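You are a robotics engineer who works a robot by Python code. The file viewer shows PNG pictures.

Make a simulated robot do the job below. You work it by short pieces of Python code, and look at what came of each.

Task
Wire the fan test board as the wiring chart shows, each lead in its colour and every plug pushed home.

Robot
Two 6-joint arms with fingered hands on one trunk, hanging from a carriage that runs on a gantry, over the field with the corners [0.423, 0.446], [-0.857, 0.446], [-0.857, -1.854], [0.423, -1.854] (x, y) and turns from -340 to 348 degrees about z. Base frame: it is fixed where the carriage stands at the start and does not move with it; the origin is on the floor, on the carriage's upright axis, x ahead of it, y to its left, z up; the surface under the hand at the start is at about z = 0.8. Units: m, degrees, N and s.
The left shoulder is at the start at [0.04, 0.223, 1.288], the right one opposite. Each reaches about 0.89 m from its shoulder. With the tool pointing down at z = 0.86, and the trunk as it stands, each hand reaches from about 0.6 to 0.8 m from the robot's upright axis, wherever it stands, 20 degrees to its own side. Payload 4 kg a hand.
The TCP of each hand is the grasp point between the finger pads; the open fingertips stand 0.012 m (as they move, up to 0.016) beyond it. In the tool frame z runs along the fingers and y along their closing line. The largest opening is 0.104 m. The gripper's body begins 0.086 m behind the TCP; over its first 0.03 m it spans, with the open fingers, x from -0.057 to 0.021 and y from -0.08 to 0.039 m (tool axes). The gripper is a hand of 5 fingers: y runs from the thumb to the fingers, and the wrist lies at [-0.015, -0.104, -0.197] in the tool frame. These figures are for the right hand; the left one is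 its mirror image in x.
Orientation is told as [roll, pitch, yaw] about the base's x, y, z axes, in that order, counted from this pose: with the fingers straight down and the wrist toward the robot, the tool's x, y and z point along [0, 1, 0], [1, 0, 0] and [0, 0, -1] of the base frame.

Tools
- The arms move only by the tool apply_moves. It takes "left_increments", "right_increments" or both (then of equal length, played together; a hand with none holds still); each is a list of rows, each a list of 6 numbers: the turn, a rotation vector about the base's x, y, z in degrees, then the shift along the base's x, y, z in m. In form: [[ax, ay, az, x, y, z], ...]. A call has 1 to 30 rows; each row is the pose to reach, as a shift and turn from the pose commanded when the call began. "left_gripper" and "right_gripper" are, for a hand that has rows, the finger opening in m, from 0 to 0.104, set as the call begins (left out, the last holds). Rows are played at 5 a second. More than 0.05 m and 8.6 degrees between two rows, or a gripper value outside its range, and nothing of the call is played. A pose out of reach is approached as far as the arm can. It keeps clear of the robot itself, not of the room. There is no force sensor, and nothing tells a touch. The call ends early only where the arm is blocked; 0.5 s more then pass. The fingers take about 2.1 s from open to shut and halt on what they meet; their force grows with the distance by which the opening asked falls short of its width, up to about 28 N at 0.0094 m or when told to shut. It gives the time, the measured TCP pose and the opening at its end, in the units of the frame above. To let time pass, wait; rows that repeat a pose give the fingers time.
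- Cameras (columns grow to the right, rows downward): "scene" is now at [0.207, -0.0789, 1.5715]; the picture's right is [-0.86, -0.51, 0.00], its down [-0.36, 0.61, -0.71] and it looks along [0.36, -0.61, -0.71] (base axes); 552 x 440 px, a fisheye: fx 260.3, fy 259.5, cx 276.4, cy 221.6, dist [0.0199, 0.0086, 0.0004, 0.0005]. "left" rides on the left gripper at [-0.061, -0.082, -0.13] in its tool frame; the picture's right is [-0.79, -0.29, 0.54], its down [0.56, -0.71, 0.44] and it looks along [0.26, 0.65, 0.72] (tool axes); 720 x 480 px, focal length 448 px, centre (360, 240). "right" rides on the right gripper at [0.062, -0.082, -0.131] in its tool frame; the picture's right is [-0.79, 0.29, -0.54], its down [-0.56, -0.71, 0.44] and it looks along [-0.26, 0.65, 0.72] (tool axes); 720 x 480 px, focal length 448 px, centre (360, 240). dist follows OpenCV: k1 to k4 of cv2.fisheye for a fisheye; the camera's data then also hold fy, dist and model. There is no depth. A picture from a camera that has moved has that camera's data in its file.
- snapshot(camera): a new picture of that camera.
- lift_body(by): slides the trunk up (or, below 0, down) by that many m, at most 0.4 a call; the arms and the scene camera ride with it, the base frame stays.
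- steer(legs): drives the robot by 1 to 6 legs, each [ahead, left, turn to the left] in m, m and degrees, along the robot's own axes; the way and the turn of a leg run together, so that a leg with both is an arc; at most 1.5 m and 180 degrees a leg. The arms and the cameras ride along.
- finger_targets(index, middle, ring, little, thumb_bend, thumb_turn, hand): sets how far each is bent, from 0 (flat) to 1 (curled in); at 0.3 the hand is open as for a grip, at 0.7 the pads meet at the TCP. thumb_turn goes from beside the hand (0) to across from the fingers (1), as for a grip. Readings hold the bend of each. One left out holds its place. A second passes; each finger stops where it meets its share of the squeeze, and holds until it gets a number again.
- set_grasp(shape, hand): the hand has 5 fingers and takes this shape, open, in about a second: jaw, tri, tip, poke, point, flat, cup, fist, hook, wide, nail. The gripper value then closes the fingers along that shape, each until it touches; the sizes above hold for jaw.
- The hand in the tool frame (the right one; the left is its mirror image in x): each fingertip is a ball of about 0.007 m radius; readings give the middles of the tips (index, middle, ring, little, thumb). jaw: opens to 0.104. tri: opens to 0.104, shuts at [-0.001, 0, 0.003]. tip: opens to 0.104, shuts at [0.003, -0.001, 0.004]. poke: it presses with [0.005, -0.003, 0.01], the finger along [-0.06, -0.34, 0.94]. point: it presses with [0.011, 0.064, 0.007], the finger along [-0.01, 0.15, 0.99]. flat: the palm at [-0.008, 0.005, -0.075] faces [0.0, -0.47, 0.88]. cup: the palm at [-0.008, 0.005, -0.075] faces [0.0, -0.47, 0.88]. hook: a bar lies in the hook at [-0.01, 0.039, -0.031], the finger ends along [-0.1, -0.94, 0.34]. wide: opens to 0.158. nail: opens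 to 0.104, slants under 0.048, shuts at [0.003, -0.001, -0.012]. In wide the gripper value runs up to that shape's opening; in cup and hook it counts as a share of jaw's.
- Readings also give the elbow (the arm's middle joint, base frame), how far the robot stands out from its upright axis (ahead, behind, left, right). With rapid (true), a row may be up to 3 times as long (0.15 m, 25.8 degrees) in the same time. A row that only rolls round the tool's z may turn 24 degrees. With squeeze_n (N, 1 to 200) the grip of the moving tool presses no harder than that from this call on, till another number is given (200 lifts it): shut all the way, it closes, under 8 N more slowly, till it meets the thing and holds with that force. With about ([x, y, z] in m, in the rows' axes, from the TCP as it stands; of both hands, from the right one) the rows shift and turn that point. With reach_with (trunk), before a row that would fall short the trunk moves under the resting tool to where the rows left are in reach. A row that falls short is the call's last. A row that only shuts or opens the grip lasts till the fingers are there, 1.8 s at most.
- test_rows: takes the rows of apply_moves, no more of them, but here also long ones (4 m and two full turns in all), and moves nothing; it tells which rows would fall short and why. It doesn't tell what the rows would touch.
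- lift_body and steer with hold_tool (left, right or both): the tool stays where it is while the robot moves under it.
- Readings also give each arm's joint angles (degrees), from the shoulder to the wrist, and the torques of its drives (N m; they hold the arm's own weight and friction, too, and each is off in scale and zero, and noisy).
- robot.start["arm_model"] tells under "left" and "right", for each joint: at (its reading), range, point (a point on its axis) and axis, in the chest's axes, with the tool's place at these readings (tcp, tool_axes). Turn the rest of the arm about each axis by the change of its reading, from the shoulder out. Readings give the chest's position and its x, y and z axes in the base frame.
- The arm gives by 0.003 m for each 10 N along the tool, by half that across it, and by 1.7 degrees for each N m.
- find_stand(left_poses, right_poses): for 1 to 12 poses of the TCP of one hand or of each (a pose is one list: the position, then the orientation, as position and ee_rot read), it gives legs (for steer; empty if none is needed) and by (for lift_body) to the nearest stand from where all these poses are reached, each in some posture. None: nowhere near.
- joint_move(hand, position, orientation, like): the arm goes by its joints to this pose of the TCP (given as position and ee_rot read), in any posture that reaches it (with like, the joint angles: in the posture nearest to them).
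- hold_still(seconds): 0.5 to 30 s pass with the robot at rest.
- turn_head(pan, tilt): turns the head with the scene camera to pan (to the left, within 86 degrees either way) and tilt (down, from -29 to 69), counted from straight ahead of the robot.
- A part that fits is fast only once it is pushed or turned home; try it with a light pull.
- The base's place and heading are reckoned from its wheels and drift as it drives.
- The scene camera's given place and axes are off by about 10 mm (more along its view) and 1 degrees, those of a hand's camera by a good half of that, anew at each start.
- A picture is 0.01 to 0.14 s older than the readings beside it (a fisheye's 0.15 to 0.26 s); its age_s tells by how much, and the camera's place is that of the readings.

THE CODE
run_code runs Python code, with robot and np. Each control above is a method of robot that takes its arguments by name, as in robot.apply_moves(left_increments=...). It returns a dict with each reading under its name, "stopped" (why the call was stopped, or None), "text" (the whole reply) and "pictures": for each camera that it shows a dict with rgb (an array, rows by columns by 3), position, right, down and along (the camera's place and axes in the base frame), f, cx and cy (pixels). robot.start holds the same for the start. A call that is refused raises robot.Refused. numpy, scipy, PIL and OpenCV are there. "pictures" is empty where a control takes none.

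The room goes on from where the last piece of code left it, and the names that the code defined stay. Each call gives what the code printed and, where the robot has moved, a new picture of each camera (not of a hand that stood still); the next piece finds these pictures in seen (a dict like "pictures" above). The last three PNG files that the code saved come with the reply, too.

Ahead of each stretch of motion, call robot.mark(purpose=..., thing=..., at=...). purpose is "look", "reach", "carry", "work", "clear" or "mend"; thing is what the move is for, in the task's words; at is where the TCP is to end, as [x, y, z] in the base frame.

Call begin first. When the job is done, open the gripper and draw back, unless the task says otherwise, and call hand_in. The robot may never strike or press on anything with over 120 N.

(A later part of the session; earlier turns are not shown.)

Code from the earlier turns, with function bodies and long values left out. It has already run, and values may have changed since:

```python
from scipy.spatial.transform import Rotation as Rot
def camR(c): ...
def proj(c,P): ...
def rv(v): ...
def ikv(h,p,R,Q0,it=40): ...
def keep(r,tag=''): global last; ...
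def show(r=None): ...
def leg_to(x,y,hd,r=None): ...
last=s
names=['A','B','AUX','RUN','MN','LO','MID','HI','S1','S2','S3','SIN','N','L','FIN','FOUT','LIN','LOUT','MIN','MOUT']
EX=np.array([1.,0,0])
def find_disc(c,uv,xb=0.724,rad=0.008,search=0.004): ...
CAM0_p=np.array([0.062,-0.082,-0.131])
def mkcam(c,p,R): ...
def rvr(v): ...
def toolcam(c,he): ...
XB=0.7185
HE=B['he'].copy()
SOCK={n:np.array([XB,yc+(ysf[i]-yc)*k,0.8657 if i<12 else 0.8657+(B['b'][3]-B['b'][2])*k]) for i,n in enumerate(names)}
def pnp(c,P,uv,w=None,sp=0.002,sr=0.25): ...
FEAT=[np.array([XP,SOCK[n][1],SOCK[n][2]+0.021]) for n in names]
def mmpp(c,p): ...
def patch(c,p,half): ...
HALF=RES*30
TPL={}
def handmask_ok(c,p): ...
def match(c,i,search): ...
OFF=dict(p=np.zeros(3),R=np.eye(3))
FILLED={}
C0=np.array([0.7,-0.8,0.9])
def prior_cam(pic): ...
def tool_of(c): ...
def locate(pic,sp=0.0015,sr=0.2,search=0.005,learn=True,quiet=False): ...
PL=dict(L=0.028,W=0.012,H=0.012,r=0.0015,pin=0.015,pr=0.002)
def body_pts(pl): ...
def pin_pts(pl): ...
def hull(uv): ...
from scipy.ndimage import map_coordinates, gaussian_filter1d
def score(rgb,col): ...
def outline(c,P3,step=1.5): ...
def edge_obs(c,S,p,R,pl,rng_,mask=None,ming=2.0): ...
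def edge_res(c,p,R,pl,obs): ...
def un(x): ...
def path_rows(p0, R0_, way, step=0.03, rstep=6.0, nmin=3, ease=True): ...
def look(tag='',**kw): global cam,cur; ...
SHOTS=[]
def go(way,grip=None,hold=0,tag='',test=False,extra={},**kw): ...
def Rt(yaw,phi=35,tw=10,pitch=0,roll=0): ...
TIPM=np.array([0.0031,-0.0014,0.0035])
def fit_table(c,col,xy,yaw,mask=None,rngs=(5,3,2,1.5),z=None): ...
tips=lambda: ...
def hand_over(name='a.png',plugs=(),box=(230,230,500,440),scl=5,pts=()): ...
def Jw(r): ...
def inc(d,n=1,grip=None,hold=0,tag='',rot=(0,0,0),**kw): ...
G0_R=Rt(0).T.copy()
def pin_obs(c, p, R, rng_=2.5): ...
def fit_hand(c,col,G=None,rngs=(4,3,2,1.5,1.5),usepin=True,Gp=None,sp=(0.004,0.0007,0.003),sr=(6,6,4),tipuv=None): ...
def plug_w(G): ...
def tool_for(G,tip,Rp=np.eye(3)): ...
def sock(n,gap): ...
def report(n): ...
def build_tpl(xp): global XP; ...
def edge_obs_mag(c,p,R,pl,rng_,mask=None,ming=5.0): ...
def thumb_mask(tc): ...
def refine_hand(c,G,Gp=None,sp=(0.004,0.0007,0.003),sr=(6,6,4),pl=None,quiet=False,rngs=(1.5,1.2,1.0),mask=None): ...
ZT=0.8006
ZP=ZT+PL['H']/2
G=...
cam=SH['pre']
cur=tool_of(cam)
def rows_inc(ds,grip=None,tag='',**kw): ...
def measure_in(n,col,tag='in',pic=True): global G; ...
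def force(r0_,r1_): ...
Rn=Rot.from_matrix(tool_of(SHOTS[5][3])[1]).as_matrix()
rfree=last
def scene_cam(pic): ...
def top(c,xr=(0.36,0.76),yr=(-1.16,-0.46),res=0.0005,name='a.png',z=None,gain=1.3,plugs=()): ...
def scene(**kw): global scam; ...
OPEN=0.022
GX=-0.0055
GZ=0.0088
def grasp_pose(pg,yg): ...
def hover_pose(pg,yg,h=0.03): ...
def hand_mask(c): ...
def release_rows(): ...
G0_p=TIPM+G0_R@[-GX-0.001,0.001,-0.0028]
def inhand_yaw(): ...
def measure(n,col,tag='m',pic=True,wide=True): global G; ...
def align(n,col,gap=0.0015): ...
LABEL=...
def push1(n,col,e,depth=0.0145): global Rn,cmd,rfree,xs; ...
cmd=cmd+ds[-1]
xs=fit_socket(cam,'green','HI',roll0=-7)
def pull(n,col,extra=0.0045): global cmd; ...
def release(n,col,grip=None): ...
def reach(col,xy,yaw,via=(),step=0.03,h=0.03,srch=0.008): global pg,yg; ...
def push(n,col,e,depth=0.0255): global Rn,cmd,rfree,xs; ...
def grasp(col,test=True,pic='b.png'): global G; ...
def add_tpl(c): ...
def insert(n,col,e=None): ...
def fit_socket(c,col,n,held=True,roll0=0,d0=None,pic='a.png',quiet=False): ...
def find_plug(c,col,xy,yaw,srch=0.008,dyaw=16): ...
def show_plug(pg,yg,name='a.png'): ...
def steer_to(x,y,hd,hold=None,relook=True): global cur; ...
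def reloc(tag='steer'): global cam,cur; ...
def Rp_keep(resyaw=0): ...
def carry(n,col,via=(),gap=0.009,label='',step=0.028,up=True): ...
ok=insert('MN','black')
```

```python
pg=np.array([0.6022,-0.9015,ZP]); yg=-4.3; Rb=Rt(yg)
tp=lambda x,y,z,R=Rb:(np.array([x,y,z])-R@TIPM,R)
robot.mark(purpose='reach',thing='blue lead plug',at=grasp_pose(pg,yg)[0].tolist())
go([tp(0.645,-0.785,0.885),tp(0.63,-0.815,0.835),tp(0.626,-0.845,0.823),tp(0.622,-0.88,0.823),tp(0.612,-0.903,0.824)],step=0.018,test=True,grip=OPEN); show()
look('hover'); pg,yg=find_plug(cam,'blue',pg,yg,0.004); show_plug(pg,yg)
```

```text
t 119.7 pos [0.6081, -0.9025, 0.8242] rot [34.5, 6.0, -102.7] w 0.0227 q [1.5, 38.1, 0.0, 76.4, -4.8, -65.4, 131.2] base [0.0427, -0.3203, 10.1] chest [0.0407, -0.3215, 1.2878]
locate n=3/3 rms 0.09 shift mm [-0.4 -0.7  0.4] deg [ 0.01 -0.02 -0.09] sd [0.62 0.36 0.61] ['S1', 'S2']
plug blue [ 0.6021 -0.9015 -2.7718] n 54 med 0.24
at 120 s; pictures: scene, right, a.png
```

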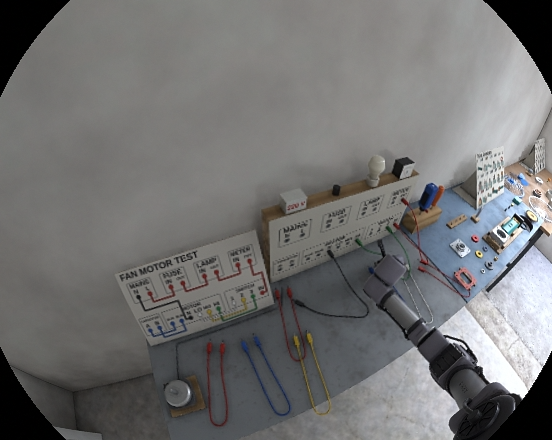

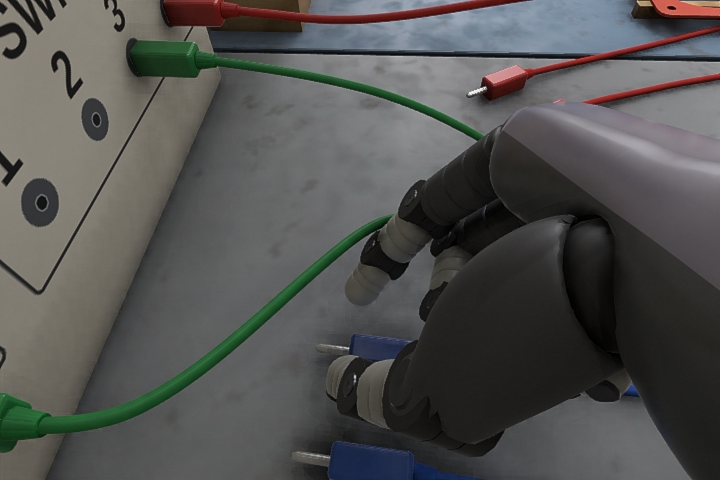

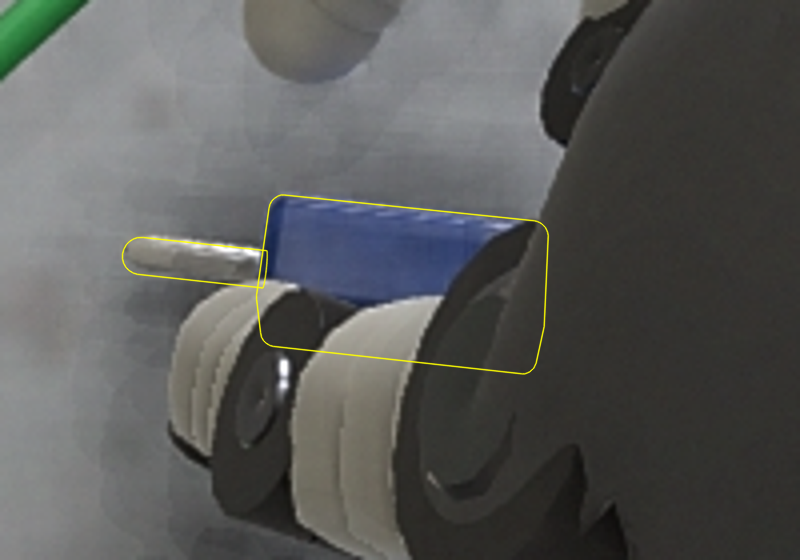

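```python
yg=-4.0
if grasp('blue'):
    e=carry('RUN','blue',via=[(0.59,-0.875,0.875),(0.60,-0.80,0.935),(0.63,-0.71,0.925)],step=0.03)
```

```text
plug blue [ 0.6026 -0.9017 -5.3363] n 130 med 0.22
down err mm [-0.2  0.1 -0.4] n 1
w 0.0047 tips z [0.81   0.8094] [-0.0004, -0.0122, 0.0027]
w 0.0036 [-0.0021, -0.0132, 0.0029] q [16.4, 11.1, 0.0, 82.4, -30.6, -81.4, 121.5]
locate n=13/13 rms 0.06 shift mm [-0.7 -1.   0.7] deg [ 0.02  0.02 -0.08] sd [0.19 0.13 0.17] ['AUX', 'RUN', 'LO', 'MID']
in hand blue mm [ 1.8 -1.1 -4.3] deg(roll,pitch,yaw) [-25.8   7.7   7. ] tip mm [ 1.3  1.4 -8.6] sd tip [0.2  0.32 0.76] sd rot [0.5 0.7 0.3] n 61 6 med 0.47
refined mm [ 2.4 -1.9 -6.1] rpy [-25.4  15.5   5.6] tip mm [  1.3  -0.9 -13.9] sd tip [0.19 0.47 1.86] n 87 5 med 0.27 tipres 0.1
tip - socket mm [ -8.68  -1.63 -14.76] plug rpy [-25.5  16.3   0.9]
camera to board 56.6 mm
at 127 s; pictures: scene, right, b.png, a.png
```

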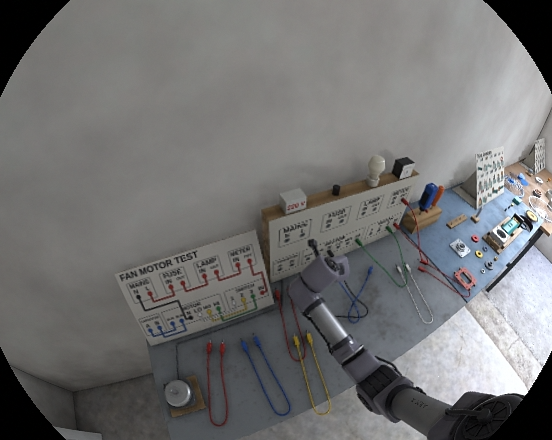

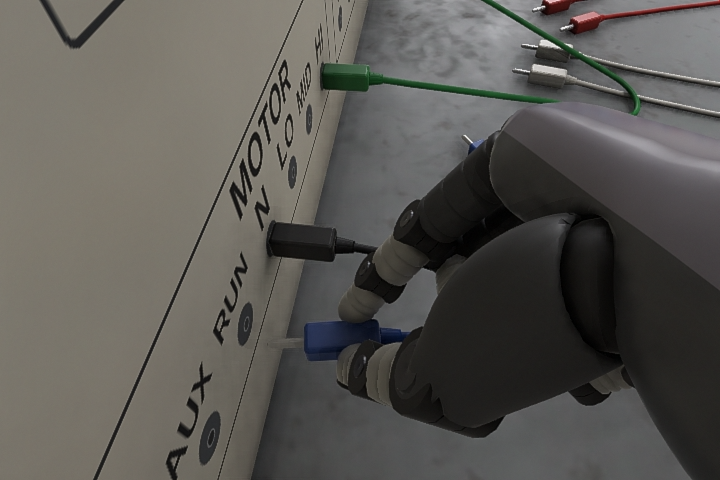

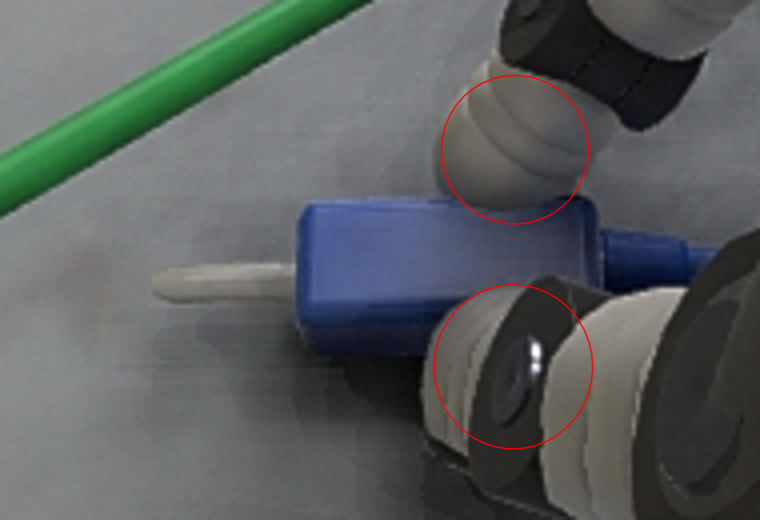

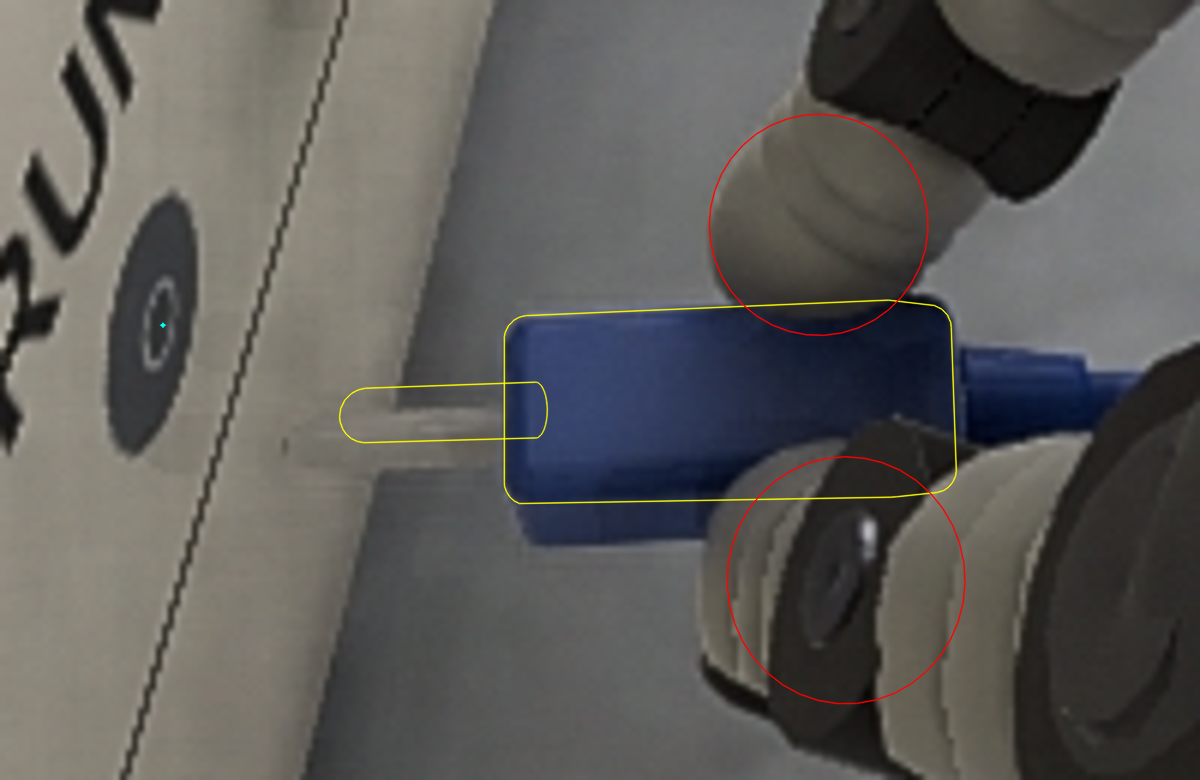

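```python
def coarse_hand(c,col):
    tc=toolcam(c,HE); S=score(c['rgb'],col); mask=thumb_mask(tc).astype(np.float32); best=None; g0=np.array([-0.005,0,0.002])
    for yw in range(-12,29,2):
        Rr=Rot.from_euler('xyz',[-3-0.45*yw,0,yw],degrees=True).as_matrix(); R=G0_R@Rr; p=G0_p+G0_R@(g0-Rr@g0)
        P3=body_pts(PL)@R.T+p; ob=outline(tc,P3,2.0); Q=np.array([P3[a]*(1-t)+P3[b]*t for a,b,t,_ in ob]); nn=np.array([o[3] for o in ob])
        D=np.array([[a,b,0] for a in np.arange(-0.006,0.0071,0.0007) for b in np.arange(-0.003,0.0031,0.0006)])@G0_R.T
        u=proj(tc,(D[:,None]+Q[None]).reshape(-1,3)).reshape(len(D),-1,2)
        m=lambda u,S=S:map_coordinates(S,[u[...,1],u[...,0]],order=1,mode='nearest')
        w=1-m(u,mask); v=(np.sqrt(np.clip(m(u-2*nn)-m(u+2*nn),0,None))*w).sum(1)/(w.sum(1)+10); j=v.argmax()
        if best is None or v[j]>best[0]: best=(v[j],p+D[j],R)
    return best[1],best[2]
def measure(n,col,tag='m',pic=True,wide=True,new=True):
    global G
    if new: look(tag)
    G1=coarse_hand(cam,col) if wide else G
    G=refine_hand(cam,fit_hand(cam,col,G1,rngs=(2.5,2,1.5),sr=(8,4,10)),sr=(8,4,10)); e=report(n); print('camera to board %.1f mm'%((XB-cam['position'][0])*1e3))
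    if pic: hand_over(plugs=[plug_w(G)],box=(220,280,420,390),scl=5,pts=[(proj(cam,sock(n,0)),(0,255,255))])
    return e
e=measure('RUN','blue',new=False)
e=measure('RUN','blue')
```

```text
in hand blue mm [ 1.2  1.5 -1.5] deg(roll,pitch,yaw) [-6.8 -2.3 11. ] tip mm [ 0.7  6.9 -0.7] sd tip [0.11 0.23 0.55] sd rot [0.7 0.7 0.3] n 66 6 med 0.46
refined mm [ 1.1  1.9 -0.3] rpy [-8.8 -0.8 11.4] tip mm [ 0.5  7.4 -0.4] sd tip [0.09 0.2  0.47] n 96 6 med 0.32 tipres -0.6
tip - socket mm [-9.26  6.73 -1.25] plug rpy [-9.1  0.1 10.2]
camera to board 56.6 mm
locate n=13/13 rms 0.05 shift mm [-0.7 -1.   0.7] deg [ 0.02  0.02 -0.08] sd [0.19 0.13 0.17] ['AUX', 'RUN', 'LO', 'MID']
in hand blue mm [ 1.2  1.4 -1.5] deg(roll,pitch,yaw) [-6.9 -2.4 11.4] tip mm [ 0.7  7.  -0.7] sd tip [0.11 0.22 0.53] sd rot [0.7 0.7 0.3] n 65 7 med 0.24
refined mm [ 1.1  1.9 -0.3] rpy [-8.8 -0.8 11.4] tip mm [ 0.5  7.4 -0.4] sd tip [0.09 0.19 0.45] n 99 6 med 0.34 tipres -0.3
tip - socket mm [-9.26  6.71 -1.27] plug rpy [-9.1  0.2 10.2]
camera to board 56.6 mm
at 127 s; pictures: a.png
```

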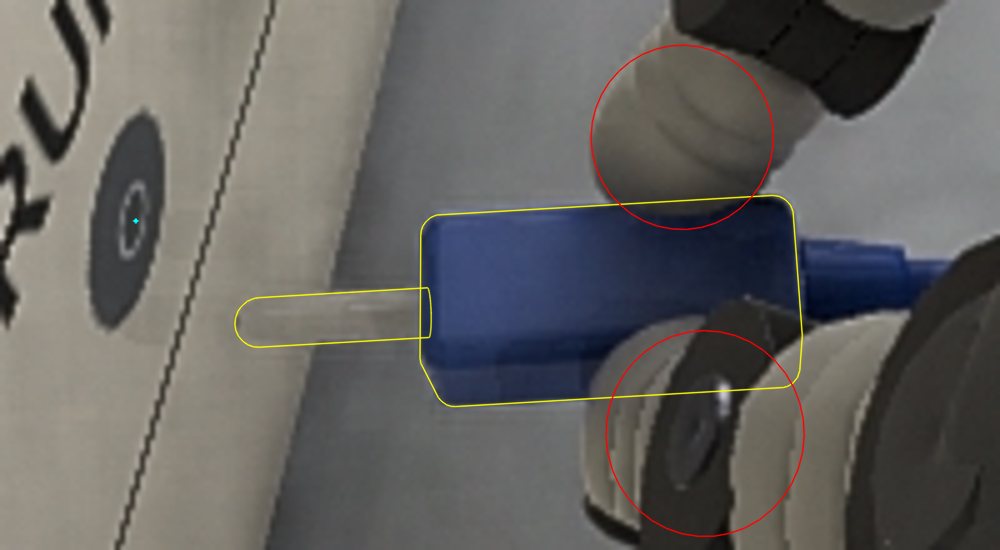

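```python
def align(n,col,gap=0.0015):
    R=plug_w(G)[1]; a=R[:,0]; ang=np.degrees(np.arccos(min(1,a[0]))); Rp=R
    if ang>2.5:
        ax=np.cross(a,EX); ax/=np.linalg.norm(ax)
        for t in np.arange(ang-1.0,-0.01,-0.5):
            Rp=rv(ax*t)@R; pf,Rf=tool_for(G,sock(n,gap),Rp)
            if XB-(pf+Rf@(CAM0_p+HE[:3]))[0]-gap-0.0143-0.005>0.021: break
    pf,Rf=tool_for(G,sock(n,gap),Rp)
    robot.mark(purpose='work',thing='%s plug into its socket %s'%(col,LABEL[n]),at=(pf+[0.016,0,0]).tolist())
    go([(pf,Rf)],step=0.004,rstep=2.5,hold=0)
    return measure(n,col)
def push(n,col,e,depth=0.0255):
    global rfree,cmd,Rn,xs
    rfree=last; Rn=cur[1].copy(); dy,dz=-e[1],-e[2]; x0=-e[0]; a=plug_w(G)[1][:,0]; oy,oz=0.034*a[1],0.034*a[2]*0.6
    sm=lambda d:np.clip((d-0.002)/0.010,0,1)
    ds=[[min(x0,0.0005),dy,dz],[x0+0.001,dy,dz]]+[[x0+d,dy+0.0027*d/0.0255+oy*sm(d),dz+0.0007*d/0.0255+oz*sm(d)] for d in np.linspace(0.004,depth,7)]
    cmd=cur[0]+ds[-1]; roll=Rot.from_matrix(plug_w(G)[1]).as_euler('xyz',degrees=True)[0]
    rows_inc(ds); print('F',force(rfree,last),'thumb',last['right_fingertips'][4])
    look('in',quiet=True); xs=fit_socket(cam,col,n,roll0=roll-2); print('camera to board %.1f mm'%((XB-cam['position'][0])*1e3),'lag',np.round((cmd-cur[0])*1e3,1)); return xs
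ok=insert('RUN','blue')
if ok: release('RUN','blue'); scene(name='d.png')
```

```text
locate n=11/11 rms 0.10 shift mm [-0.3  0.1 -0. ] deg [0.04 0.07 0.04] sd [0.2  0.13 0.2 ] ['RUN', 'LO', 'MID']
in hand blue mm [ 1.1  1.4 -2. ] deg(roll,pitch,yaw) [-8.1 -1.3 11.3] tip mm [ 0.5  6.9 -1.7] sd tip [0.11 0.22 0.53] sd rot [0.7 0.7 0.3] n 63 7 med 0.56
refined mm [ 0.9  2.1 -0.4] rpy [-9.7 -0.  11.1] tip mm [ 0.4  7.5 -0.9] sd tip [0.09 0.2  0.47] n 98 7 med 0.42 tipres 1.3
tip - socket mm [-2.18 -1.15 -0.05] plug rpy [-9.8  0.9  3.7]
camera to board 42.6 mm
F [ 9.7  2.9 -0.4] thumb [-0.0052, -0.0091, 0.0019]
socket RUN blue gap mm -0.65 rpy [-4.1 -2.   3.4] n 75 feat 1
camera to board 18.2 mm lag [4.8 1.5 0.6]
socket RUN blue gap mm -0.83 rpy [-9.  -2.6  0.1] n 94 feat 1
pull F [-1.   1.   1.5]
socket RUN blue gap mm -0.27 rpy [-7.6 -1.3 -0.3] n 128 feat 10
at 134 s; pictures: scene, right, b.png, c.png, d.png
```

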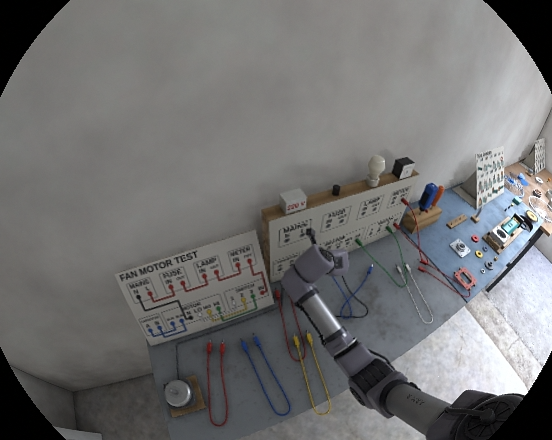

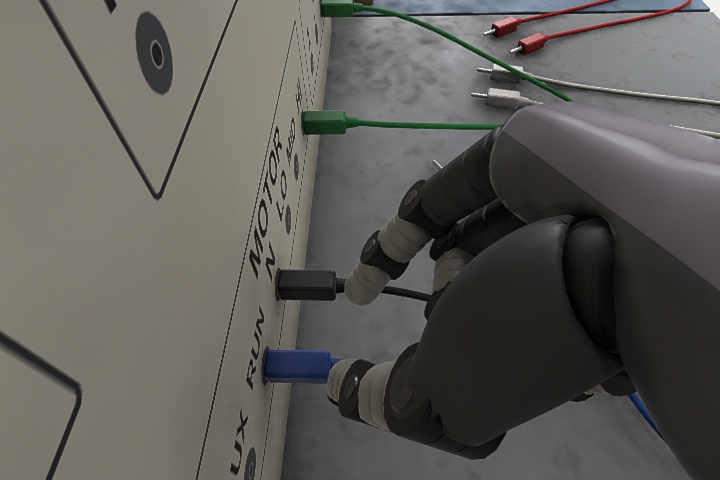

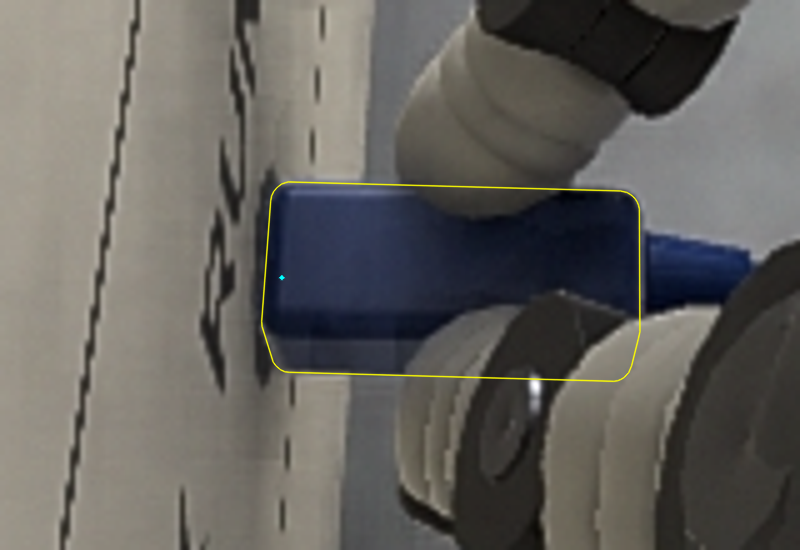

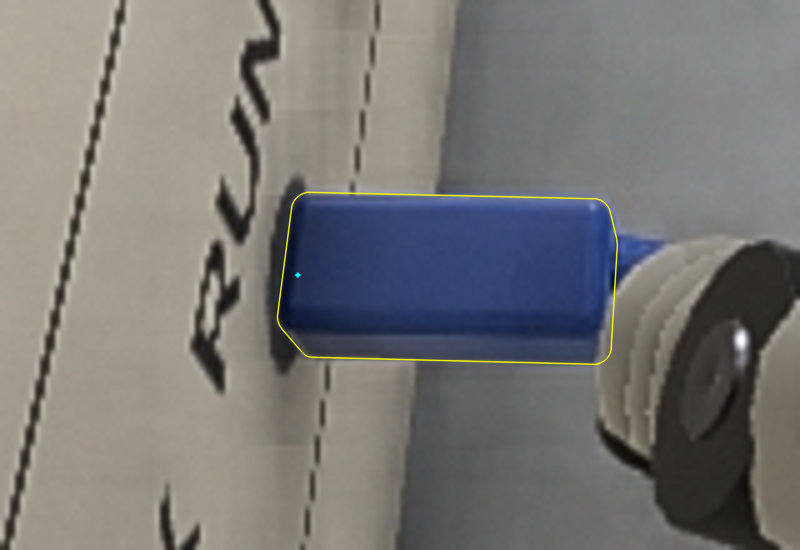

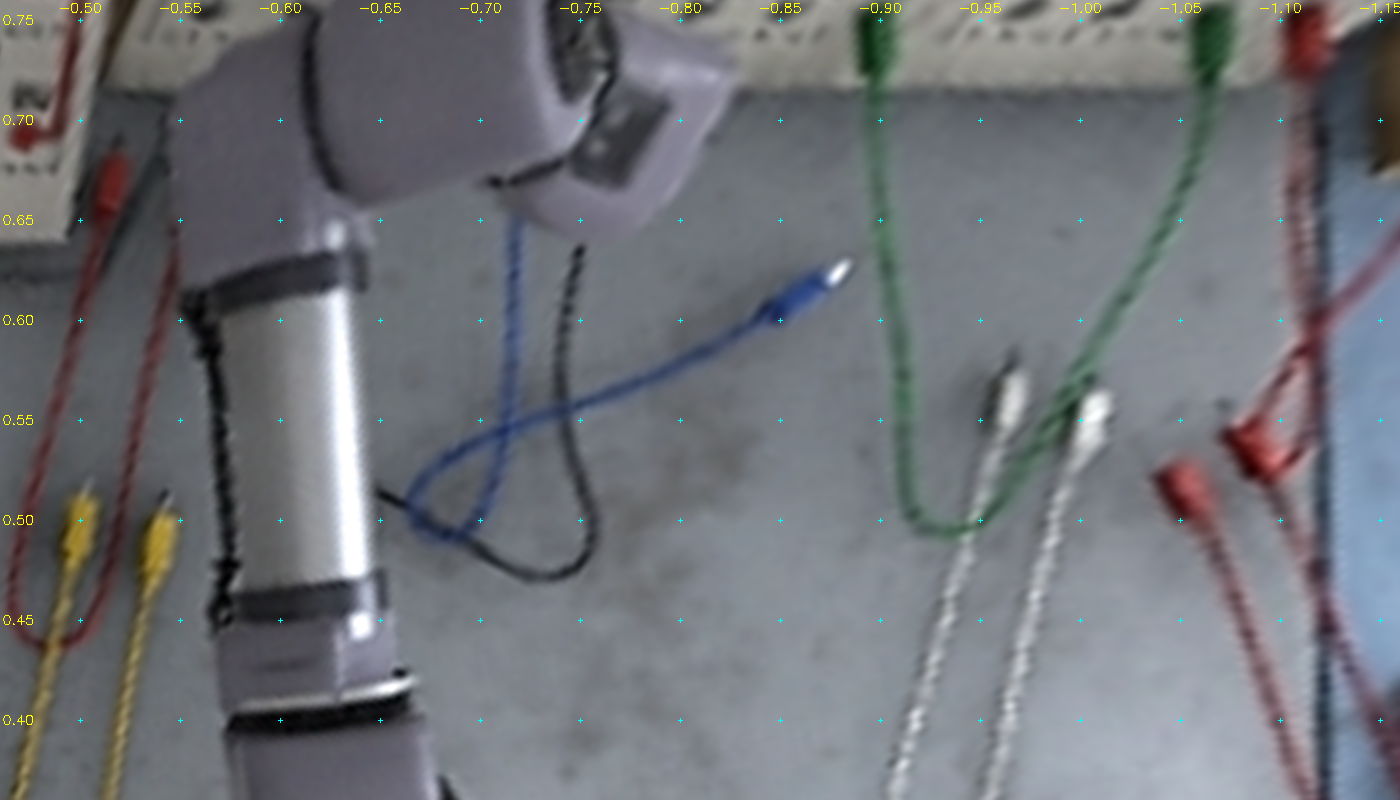

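```python
def ikb(p,R,base,q0=None,zc=1.2885):
    H=rv([0,0,base[2]]); c=np.array([base[0],base[1],zc])
    Q,e,m=ikv('right',(H.T@(np.array(p)-c))[None],(H.T@R)[None],np.array(q0 or [12,15,0,85,-25,-75,120],float)[None],60)
    return np.round(Q[0]).astype(int).tolist(),e[0]<1e-3,round(float(m[0]))
for base in ((0.0427,-0.32,10),(0.08,-0.32,0),(0.12,-0.30,-10),(0.15,-0.27,-20),(0.10,-0.36,10)):
    print(base)
    for yw in (-50,-59): print('  ',yw,ikb(*grasp_pose([0.612,-0.858,ZP],yw),base),ikb(*hover_pose([0.612,-0.858,ZP],yw),base))
    print('   B',ikb([0.70,-0.589,0.867],Rt(-4),base),ikb([0.64,-0.60,0.90],Rt(0),base))
```

```text
(0.0427, -0.32, 10)
   -50 ([27, 21, 0, 50, -24, -92, 161], np.True_, 11) ([24, 22, 0, 61, -23, -100, 159], np.True_, 13)
   -59 ([34, 20, 0, 39, -24, -94, 169], np.True_, 3) ([30, 21, 0, 51, -23, -102, 166], np.True_, 6)
   B ([25, -2, 0, 71, -45, -82, 127], np.True_, 21) ([15, -2, 0, 92, -43, -87, 116], np.True_, 21)
(0.08, -0.32, 0)
   -50 ([30, 11, 0, 49, -34, -90, 158], np.True_, 14) ([28, 11, 0, 59, -34, -97, 154], np.True_, 18)
   -59 ([37, 10, 0, 39, -33, -93, 167], np.True_, 5) ([34, 10, 0, 50, -33, -100, 163], np.True_, 9)
   B ([25, -14, 0, 69, -54, -77, 124], np.True_, 9) ([15, -15, 0, 90, -52, -80, 110], np.True_, 8)
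(0.12, -0.3, -10)
   -50 ([33, 4, 0, 46, -41, -86, 155], np.True_, 17) ([30, 3, 0, 57, -41, -92, 150], np.True_, 22)
   -59 ([40, 3, 0, 35, -40, -89, 164], np.True_, 8) ([36, 3, 0, 47, -41, -95, 159], np.True_, 13)
   B ([22, -22, 0, 69, -60, -71, 119], np.True_, 1) ([12, -23, 0, 90, -58, -72, 103], np.False_, 0)
(0.15, -0.27, -20)
   -50 ([39, -2, 0, 36, -47, -79, 154], np.True_, 18) ([35, -3, 0, 48, -47, -85, 148], np.True_, 20)
   -59 ([48, -3, 0, 19, -46, -80, 166], np.True_, 6) ([42, -4, 0, 37, -46, -89, 159], np.True_, 13)
   B ([22, -23, 0, 67, -63, -65, 114], np.False_, 0) ([12, -23, 0, 89, -59, -66, 96], np.False_, 0)
(0.1, -0.36, 10)
   -50 ([14, 19, 0, 72, -23, -103, 162], np.True_, 10) ([12, 19, 0, 80, -23, -109, 160], np.True_, 6)
   -59 ([19, 18, 0, 65, -22, -106, 169], np.True_, 3) ([17, 19, 0, 73, -22, -112, 167], np.True_, 3)
   B ([16, -10, 0, 82, -52, -85, 126], np.True_, 13) ([7, -12, 0, 101, -52, -87, 114], np.True_, 11)
at 134 s; pictures: none, as the robot has not moved
```

```python
YMIN=-52
def grasp_pose(pg,yg):
    Rp=rv([0,0,yg]); gp=np.array(pg)+Rp@[GX,0,0]; gp[2]=ZT+GZ; R=Rt(max(yg,YMIN)); return gp-R@TIPM,R
GX=-0.0048
reach('blue',[0.612,-0.858],-59,via=[(0.63,-0.76,0.905,-25)])
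```

```text
q [25.7, 21.2, 0.0, 58.4, -23.2, -100.4, 160.9]
locate: no features
plug blue [  0.613   -0.8596 -58.6421] n 119 med 0.31
at 136 s; pictures: scene, right, a.png
```

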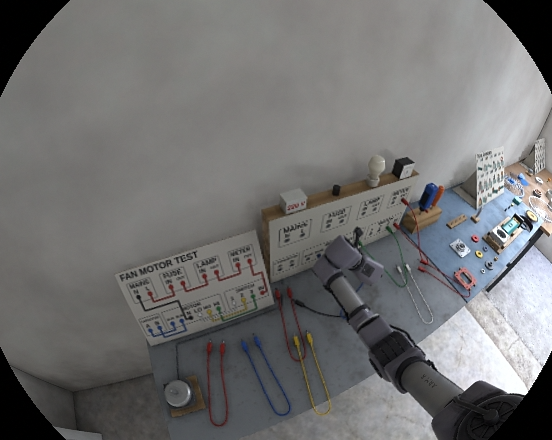

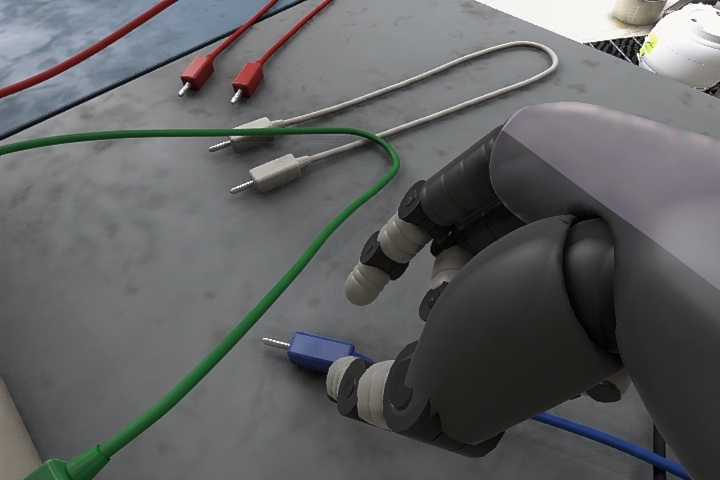

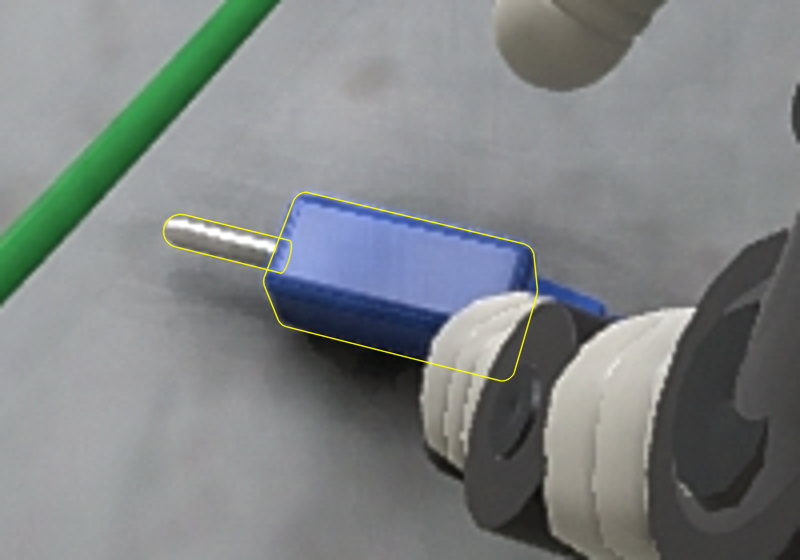

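```python
if grasp('blue'):
    e=carry('B','blue',via=[(0.605,-0.81,0.895,-35),(0.615,-0.70,0.925,-12),(0.635,-0.61,0.90)],step=0.03)
```

```text
plug blue [  0.6136  -0.8588 -57.8305] n 137 med 0.21
down err mm [ 1.3 -0.8  0.1] n 0
w 0.0104 tips z [0.8121 0.81  ] [-0.0017, -0.0135, 0.0022]
w 0.0084 [0.0002, -0.0131, 0.0028] q [18.8, -2.7, 0.0, 80.2, -44.0, -83.1, 123.0]
locate n=7/7 rms 0.08 shift mm [ 1.1 -1.  -0.1] deg [ 0.   -0.01 -0.04] sd [0.38 0.13 0.34] ['B', 'AUX', 'LO']
in hand blue mm [0.8 0.5 0.3] deg(roll,pitch,yaw) [-5.7 -1.   1.8] tip mm [0.7 1.4 0.8] sd tip [0.11 0.23 0.49] sd rot [0.7 0.6 0.3] n 71 7 med 0.64
refined mm [0.6 0.8 1.2] rpy [-7.3  0.6  2. ] tip mm [0.6 1.8 0.9] sd tip [0.07 0.19 0.44] n 99 7 med 0.39 tipres -0.1
tip - socket mm [-11.5    1.39  -1.01] plug rpy [-7.2  1.   0.5]
camera to board 58.0 mm
at 142 s; pictures: scene, right, b.png, a.png
```

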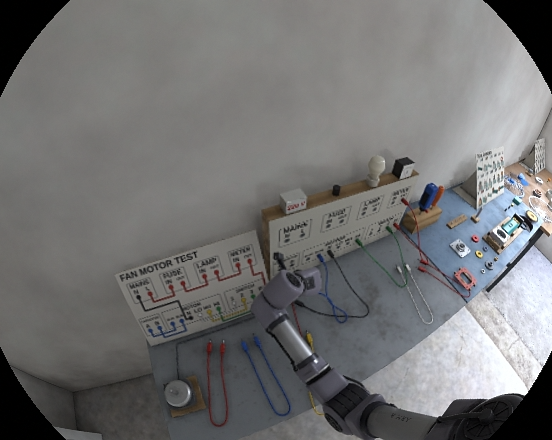

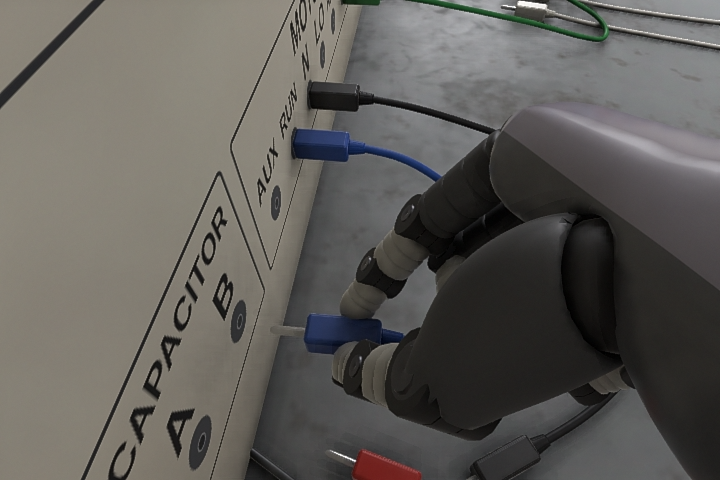

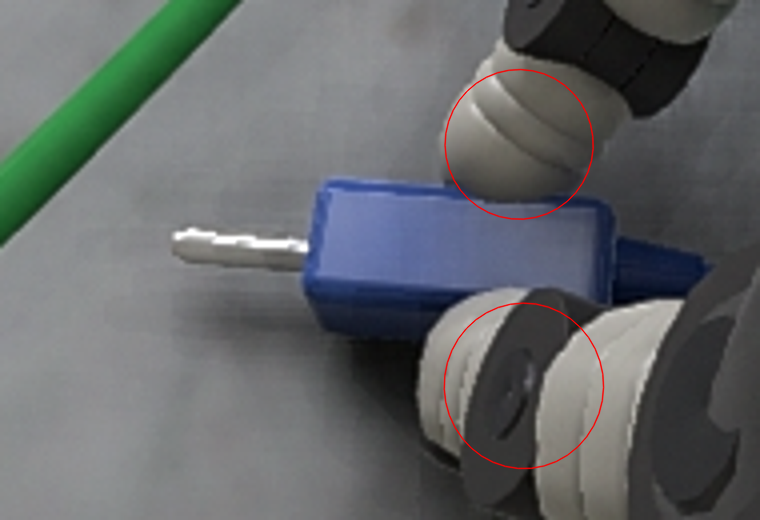

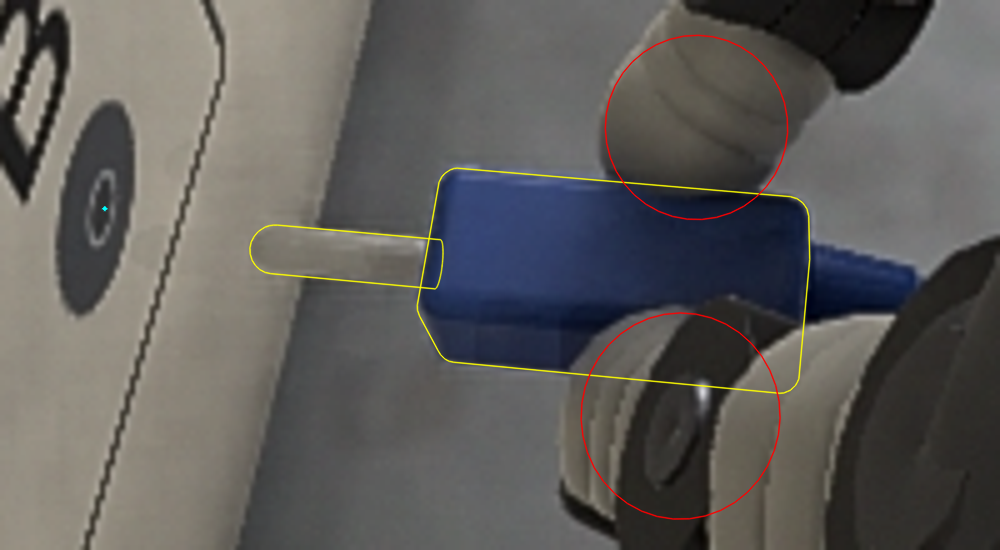

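```python
def pull(n,col,extra=0.005):
    global cmd
    d=cur[0]-cmd; d=np.array([min(d[0],-0.0062)-extra,d[1]*0.8,0]); robot.mark(purpose='work',thing='light pull on the %s plug in %s'%(col,LABEL[n]),at=(cmd+d).tolist())
    rows_inc([d*0.5,d,d]); cmd=cmd+d; F=force(rfree,last)
    look('pull',quiet=True); x=fit_socket(cam,col,n,roll0=xs[1],pic='b.png'); print('pull F',F); return x
ok=insert('B','blue')
if ok: release('B','blue'); scene(name='d.png')
```

```text
locate n=2/2 rms 0.02 shift mm [-0.1 -0.5  0.2] deg [-0.04 -0.   -0.01] sd [0.66 0.96 0.84] ['AUX']
in hand blue mm [0.8 0.4 0. ] deg(roll,pitch,yaw) [-5.4 -0.9  2.4] tip mm [0.7 1.6 0.4] sd tip [0.11 0.3  0.67] sd rot [0.8 1.  0.4] n 72 7 med 0.60
refined mm [0.6 0.7 0.8] rpy [-6.5  2.6  1.7] tip mm [ 0.6  1.4 -0.6] sd tip [0.08 0.26 0.62] n 91 7 med 0.54 tipres 3.5
tip - socket mm [-1.33 -0.58 -1.87] plug rpy [-6.4  3.   0.1]
camera to board 47.8 mm
F [11.7  3.5 -0.1] thumb [-0.0011, -0.0114, 0.0022]
socket B blue gap mm 0.80 rpy [-23.6   2.1   0.3] n 84 feat 0
camera to board 27.9 mm lag [8.4 1.2 1.6]
NOT HOME
at 146 s; pictures: scene, right, a.png
```

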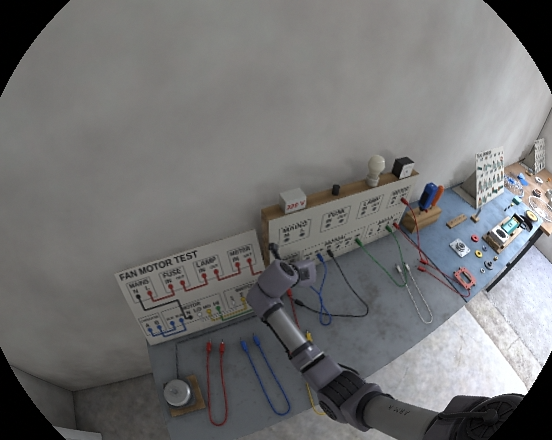

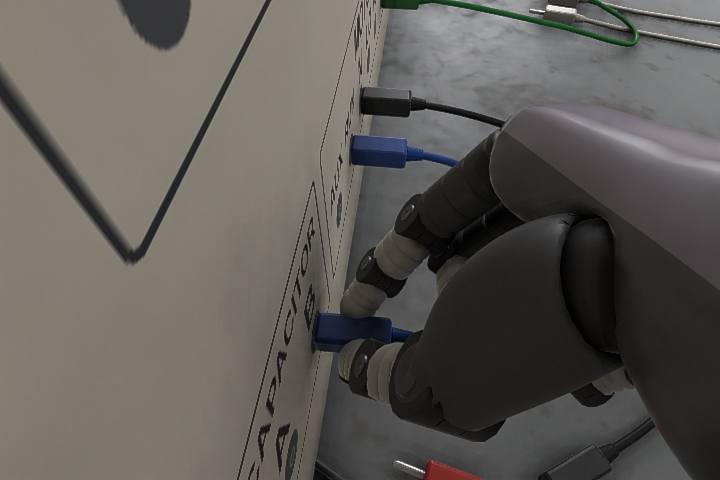

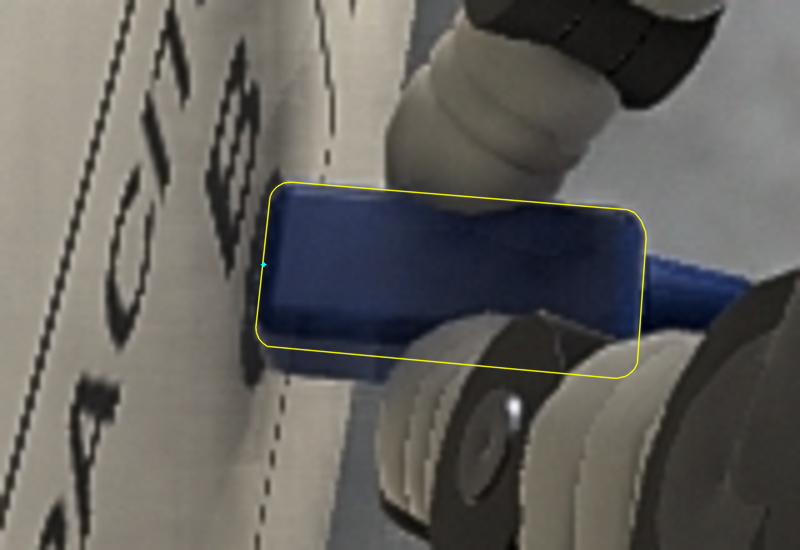

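```python
def clean(im):
    sat=np.abs(im-im.mean(2,keepdims=True)).max(2); return sat.max()<22 and np.percentile(im.mean(2),70)>75
k0={i:TPL[i][1] for i in TPL}
def relearn(c):
    good=[o[0] for o in c.get('obs',[])]
    if sum(any(np.allclose(g,SOCK[n]) for n in names) for g in good)<3 or len(good)<7: return
    for i,p in enumerate(FEAT):
        im=patch(c,p,HALF)
        if im is None or not clean(im) or not handmask_ok(c,p): continue
        q=mmpp(c,p)
        if i in TPL:
            m=match(c,i,0.001)
            if q<0.8*TPL[i][1] and m and m[1]>0.8: TPL[i]=(im.mean(2),q)
        elif im.mean(2).std()>6 and q<1.2: TPL[i]=(im.mean(2),q)
for sh in SHOTS: relearn(sh[3])
print(len(TPL),sum(TPL[i][1]<k0.get(i,9) for i in TPL))
def nmatch(c,se=0.004):
    v=0
    for i in TPL:
        u=proj(c,FEAT[i])[0]
        if not(10<u[0]<710 and 10<u[1]<470) or (FEAT[i]-c['position'])@c['along']<0.03: continue
        m=match(c,i,se)
        if m: v+=max(0,m[1]-0.7)
    return v
def locate(pic,sp=0.0015,sr=0.2,search=0.005,learn=False,quiet=False):
    c0=prior_cam(pic); c=c0
    if XB-c0['position'][0]<0.075:
        cands=[mkcam(c0,c0['position']+[dx,0,0],camR(c0)) for dx in np.arange(-0.003,0.0031,0.00075)]
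        sc_=[nmatch(k,search*0.8) for k in cands]
        if max(sc_)>0.1: c=cands[int(np.argmax(sc_))]
    res=None
    for it,(se,th) in enumerate(((search,0.80),(0.003,0.84),(0.002,0.86))):
        P=[];U=[];W=[];ids=[]
        for i in TPL:
            u=proj(c,FEAT[i])[0]
            if not(5<u[0]<715 and 5<u[1]<475): continue
            m=match(c,i,se)
            if m and m[1]>th: P.append(FEAT[i]);U.append(m[0]);ids.append(i);W.append((0.2+0.15*TPL[i][1]/mmpp(c,FEAT[i]))*(1 if m[1]>0.92 else 2))
        for n in names:
            if n in FILLED or (SOCK[n]-c['position'])@c['along']<0.03: continue
            uv=proj(c,SOCK[n])[0]
            if not(5<uv[0]<715 and 5<uv[1]<475): continue
            d=find_disc(c,uv,XB,search=se if it==0 else 0)
            if d and abs(d[1]-0.008)<0.0004 and d[2]<0.00035 and d[4]<7: P.append(SOCK[n]);U.append(d[0]);W.append(0.15);ids.append(n)
        if not P: break
        c,x,e,cov=pnp(c0,P,U,W,sp,sr); ok=e<(2.5 if it==0 else 1.0)
        if ok.sum() and not ok.all(): c,x,e2,cov=pnp(c0,np.array(P)[ok],np.array(U)[ok],np.array(W)[ok],sp,sr)
        res=(c,x,e,cov,ok,P,U,W,ids)
    if res is None:
        if not quiet: print('locate: no features')
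        c0['n']=0; return c0
    c,x,e,cov,ok,P,U,W,ids=res
    c['n']=int(ok.sum()); c['obs']=[(P[j],U[j],W[j]) for j in range(len(P)) if ok[j]]
    if not quiet: print('locate n=%d/%d rms %.2f shift mm'%(ok.sum(),len(ok),np.sqrt((e[ok]**2).mean()) if ok.sum() else -1),np.round(x[:3]*1e3,1),'deg',np.round(np.degrees(x[3:]),2),'sd',np.round(np.sqrt(np.diag(cov))[:3]*1e3,2),[i for i,o in zip(ids,ok) if o and isinstance(i,str)])
    return c
cc=locate(SHOTS[-2][1]); look('in'); xs=fit_socket(cam,'blue','B',roll0=-8)
```

```text
73 23
locate n=15/15 rms 0.06 shift mm [-0.1 -0.3  0.2] deg [-0.07 -0.03 -0.03] sd [0.18 0.08 0.2 ] ['AUX', 'LO']
locate n=10/10 rms 0.30 shift mm [ 0.8 -1.1  0.4] deg [ 0.04 -0.03 -0.06] sd [0.17 0.12 0.21] ['AUX']
socket B blue gap mm -0.33 rpy [-4.  -1.6  2.1] n 91 feat 10
at 146 s; pictures: a.png
```

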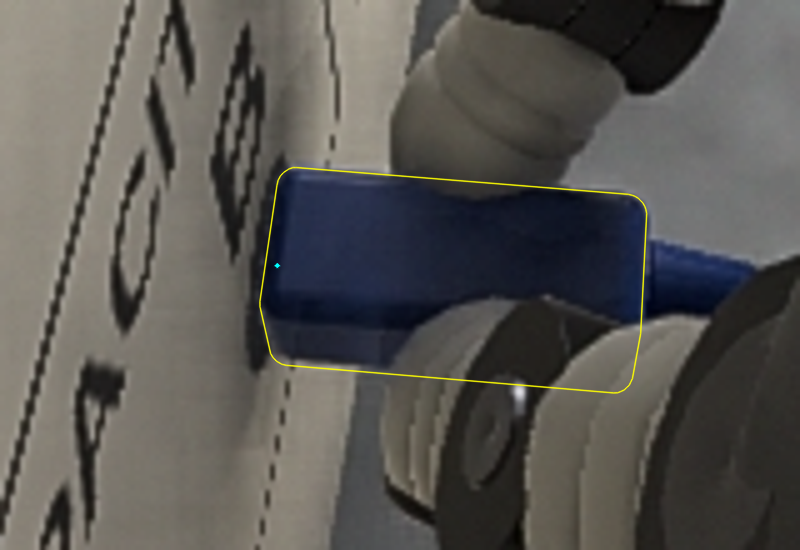

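```python
x=pull('B','blue')
if x[0]<0.0005:
    release('B','blue')
    robot.mark(purpose='reach',thing='white lead plug',at=[0.55,-0.965,0.812])
    go([(np.array([0.60,-0.66,0.925]),Rt(0)),(np.array([0.53,-0.72,0.915]),Rt(0))],step=0.035,test=True)
    steer_to(0.04,-0.49,10); scene(name='b.png'); top(cam,(0.42,0.72),(-1.12,-0.85),0.0003,name='a.png',z=0.803)
```

```text
socket B blue gap mm -0.18 rpy [-6.7  0.5  0.9] n 96 feat 8
pull F [-7.   3.2  5.3]
socket B blue gap mm 0.04 rpy [-5.3  2.2  0.7] n 143 feat 17
base [0.0365, -0.4944, 10.0] q [-8.2, 22.4, 0.0, 118.7, -20.2, -95.6, 123.4]
locate n=11/11 rms 0.11 shift mm [-1.  -0.8  1.3] deg [0.08 0.13 0.21] sd [0.96 0.84 0.99] ['S1', 'S2']
OFF [ 0.3 -0.7 -1.2] 0.39
at 151 s; pictures: scene, right, left, c.png, b.png, a.png
```

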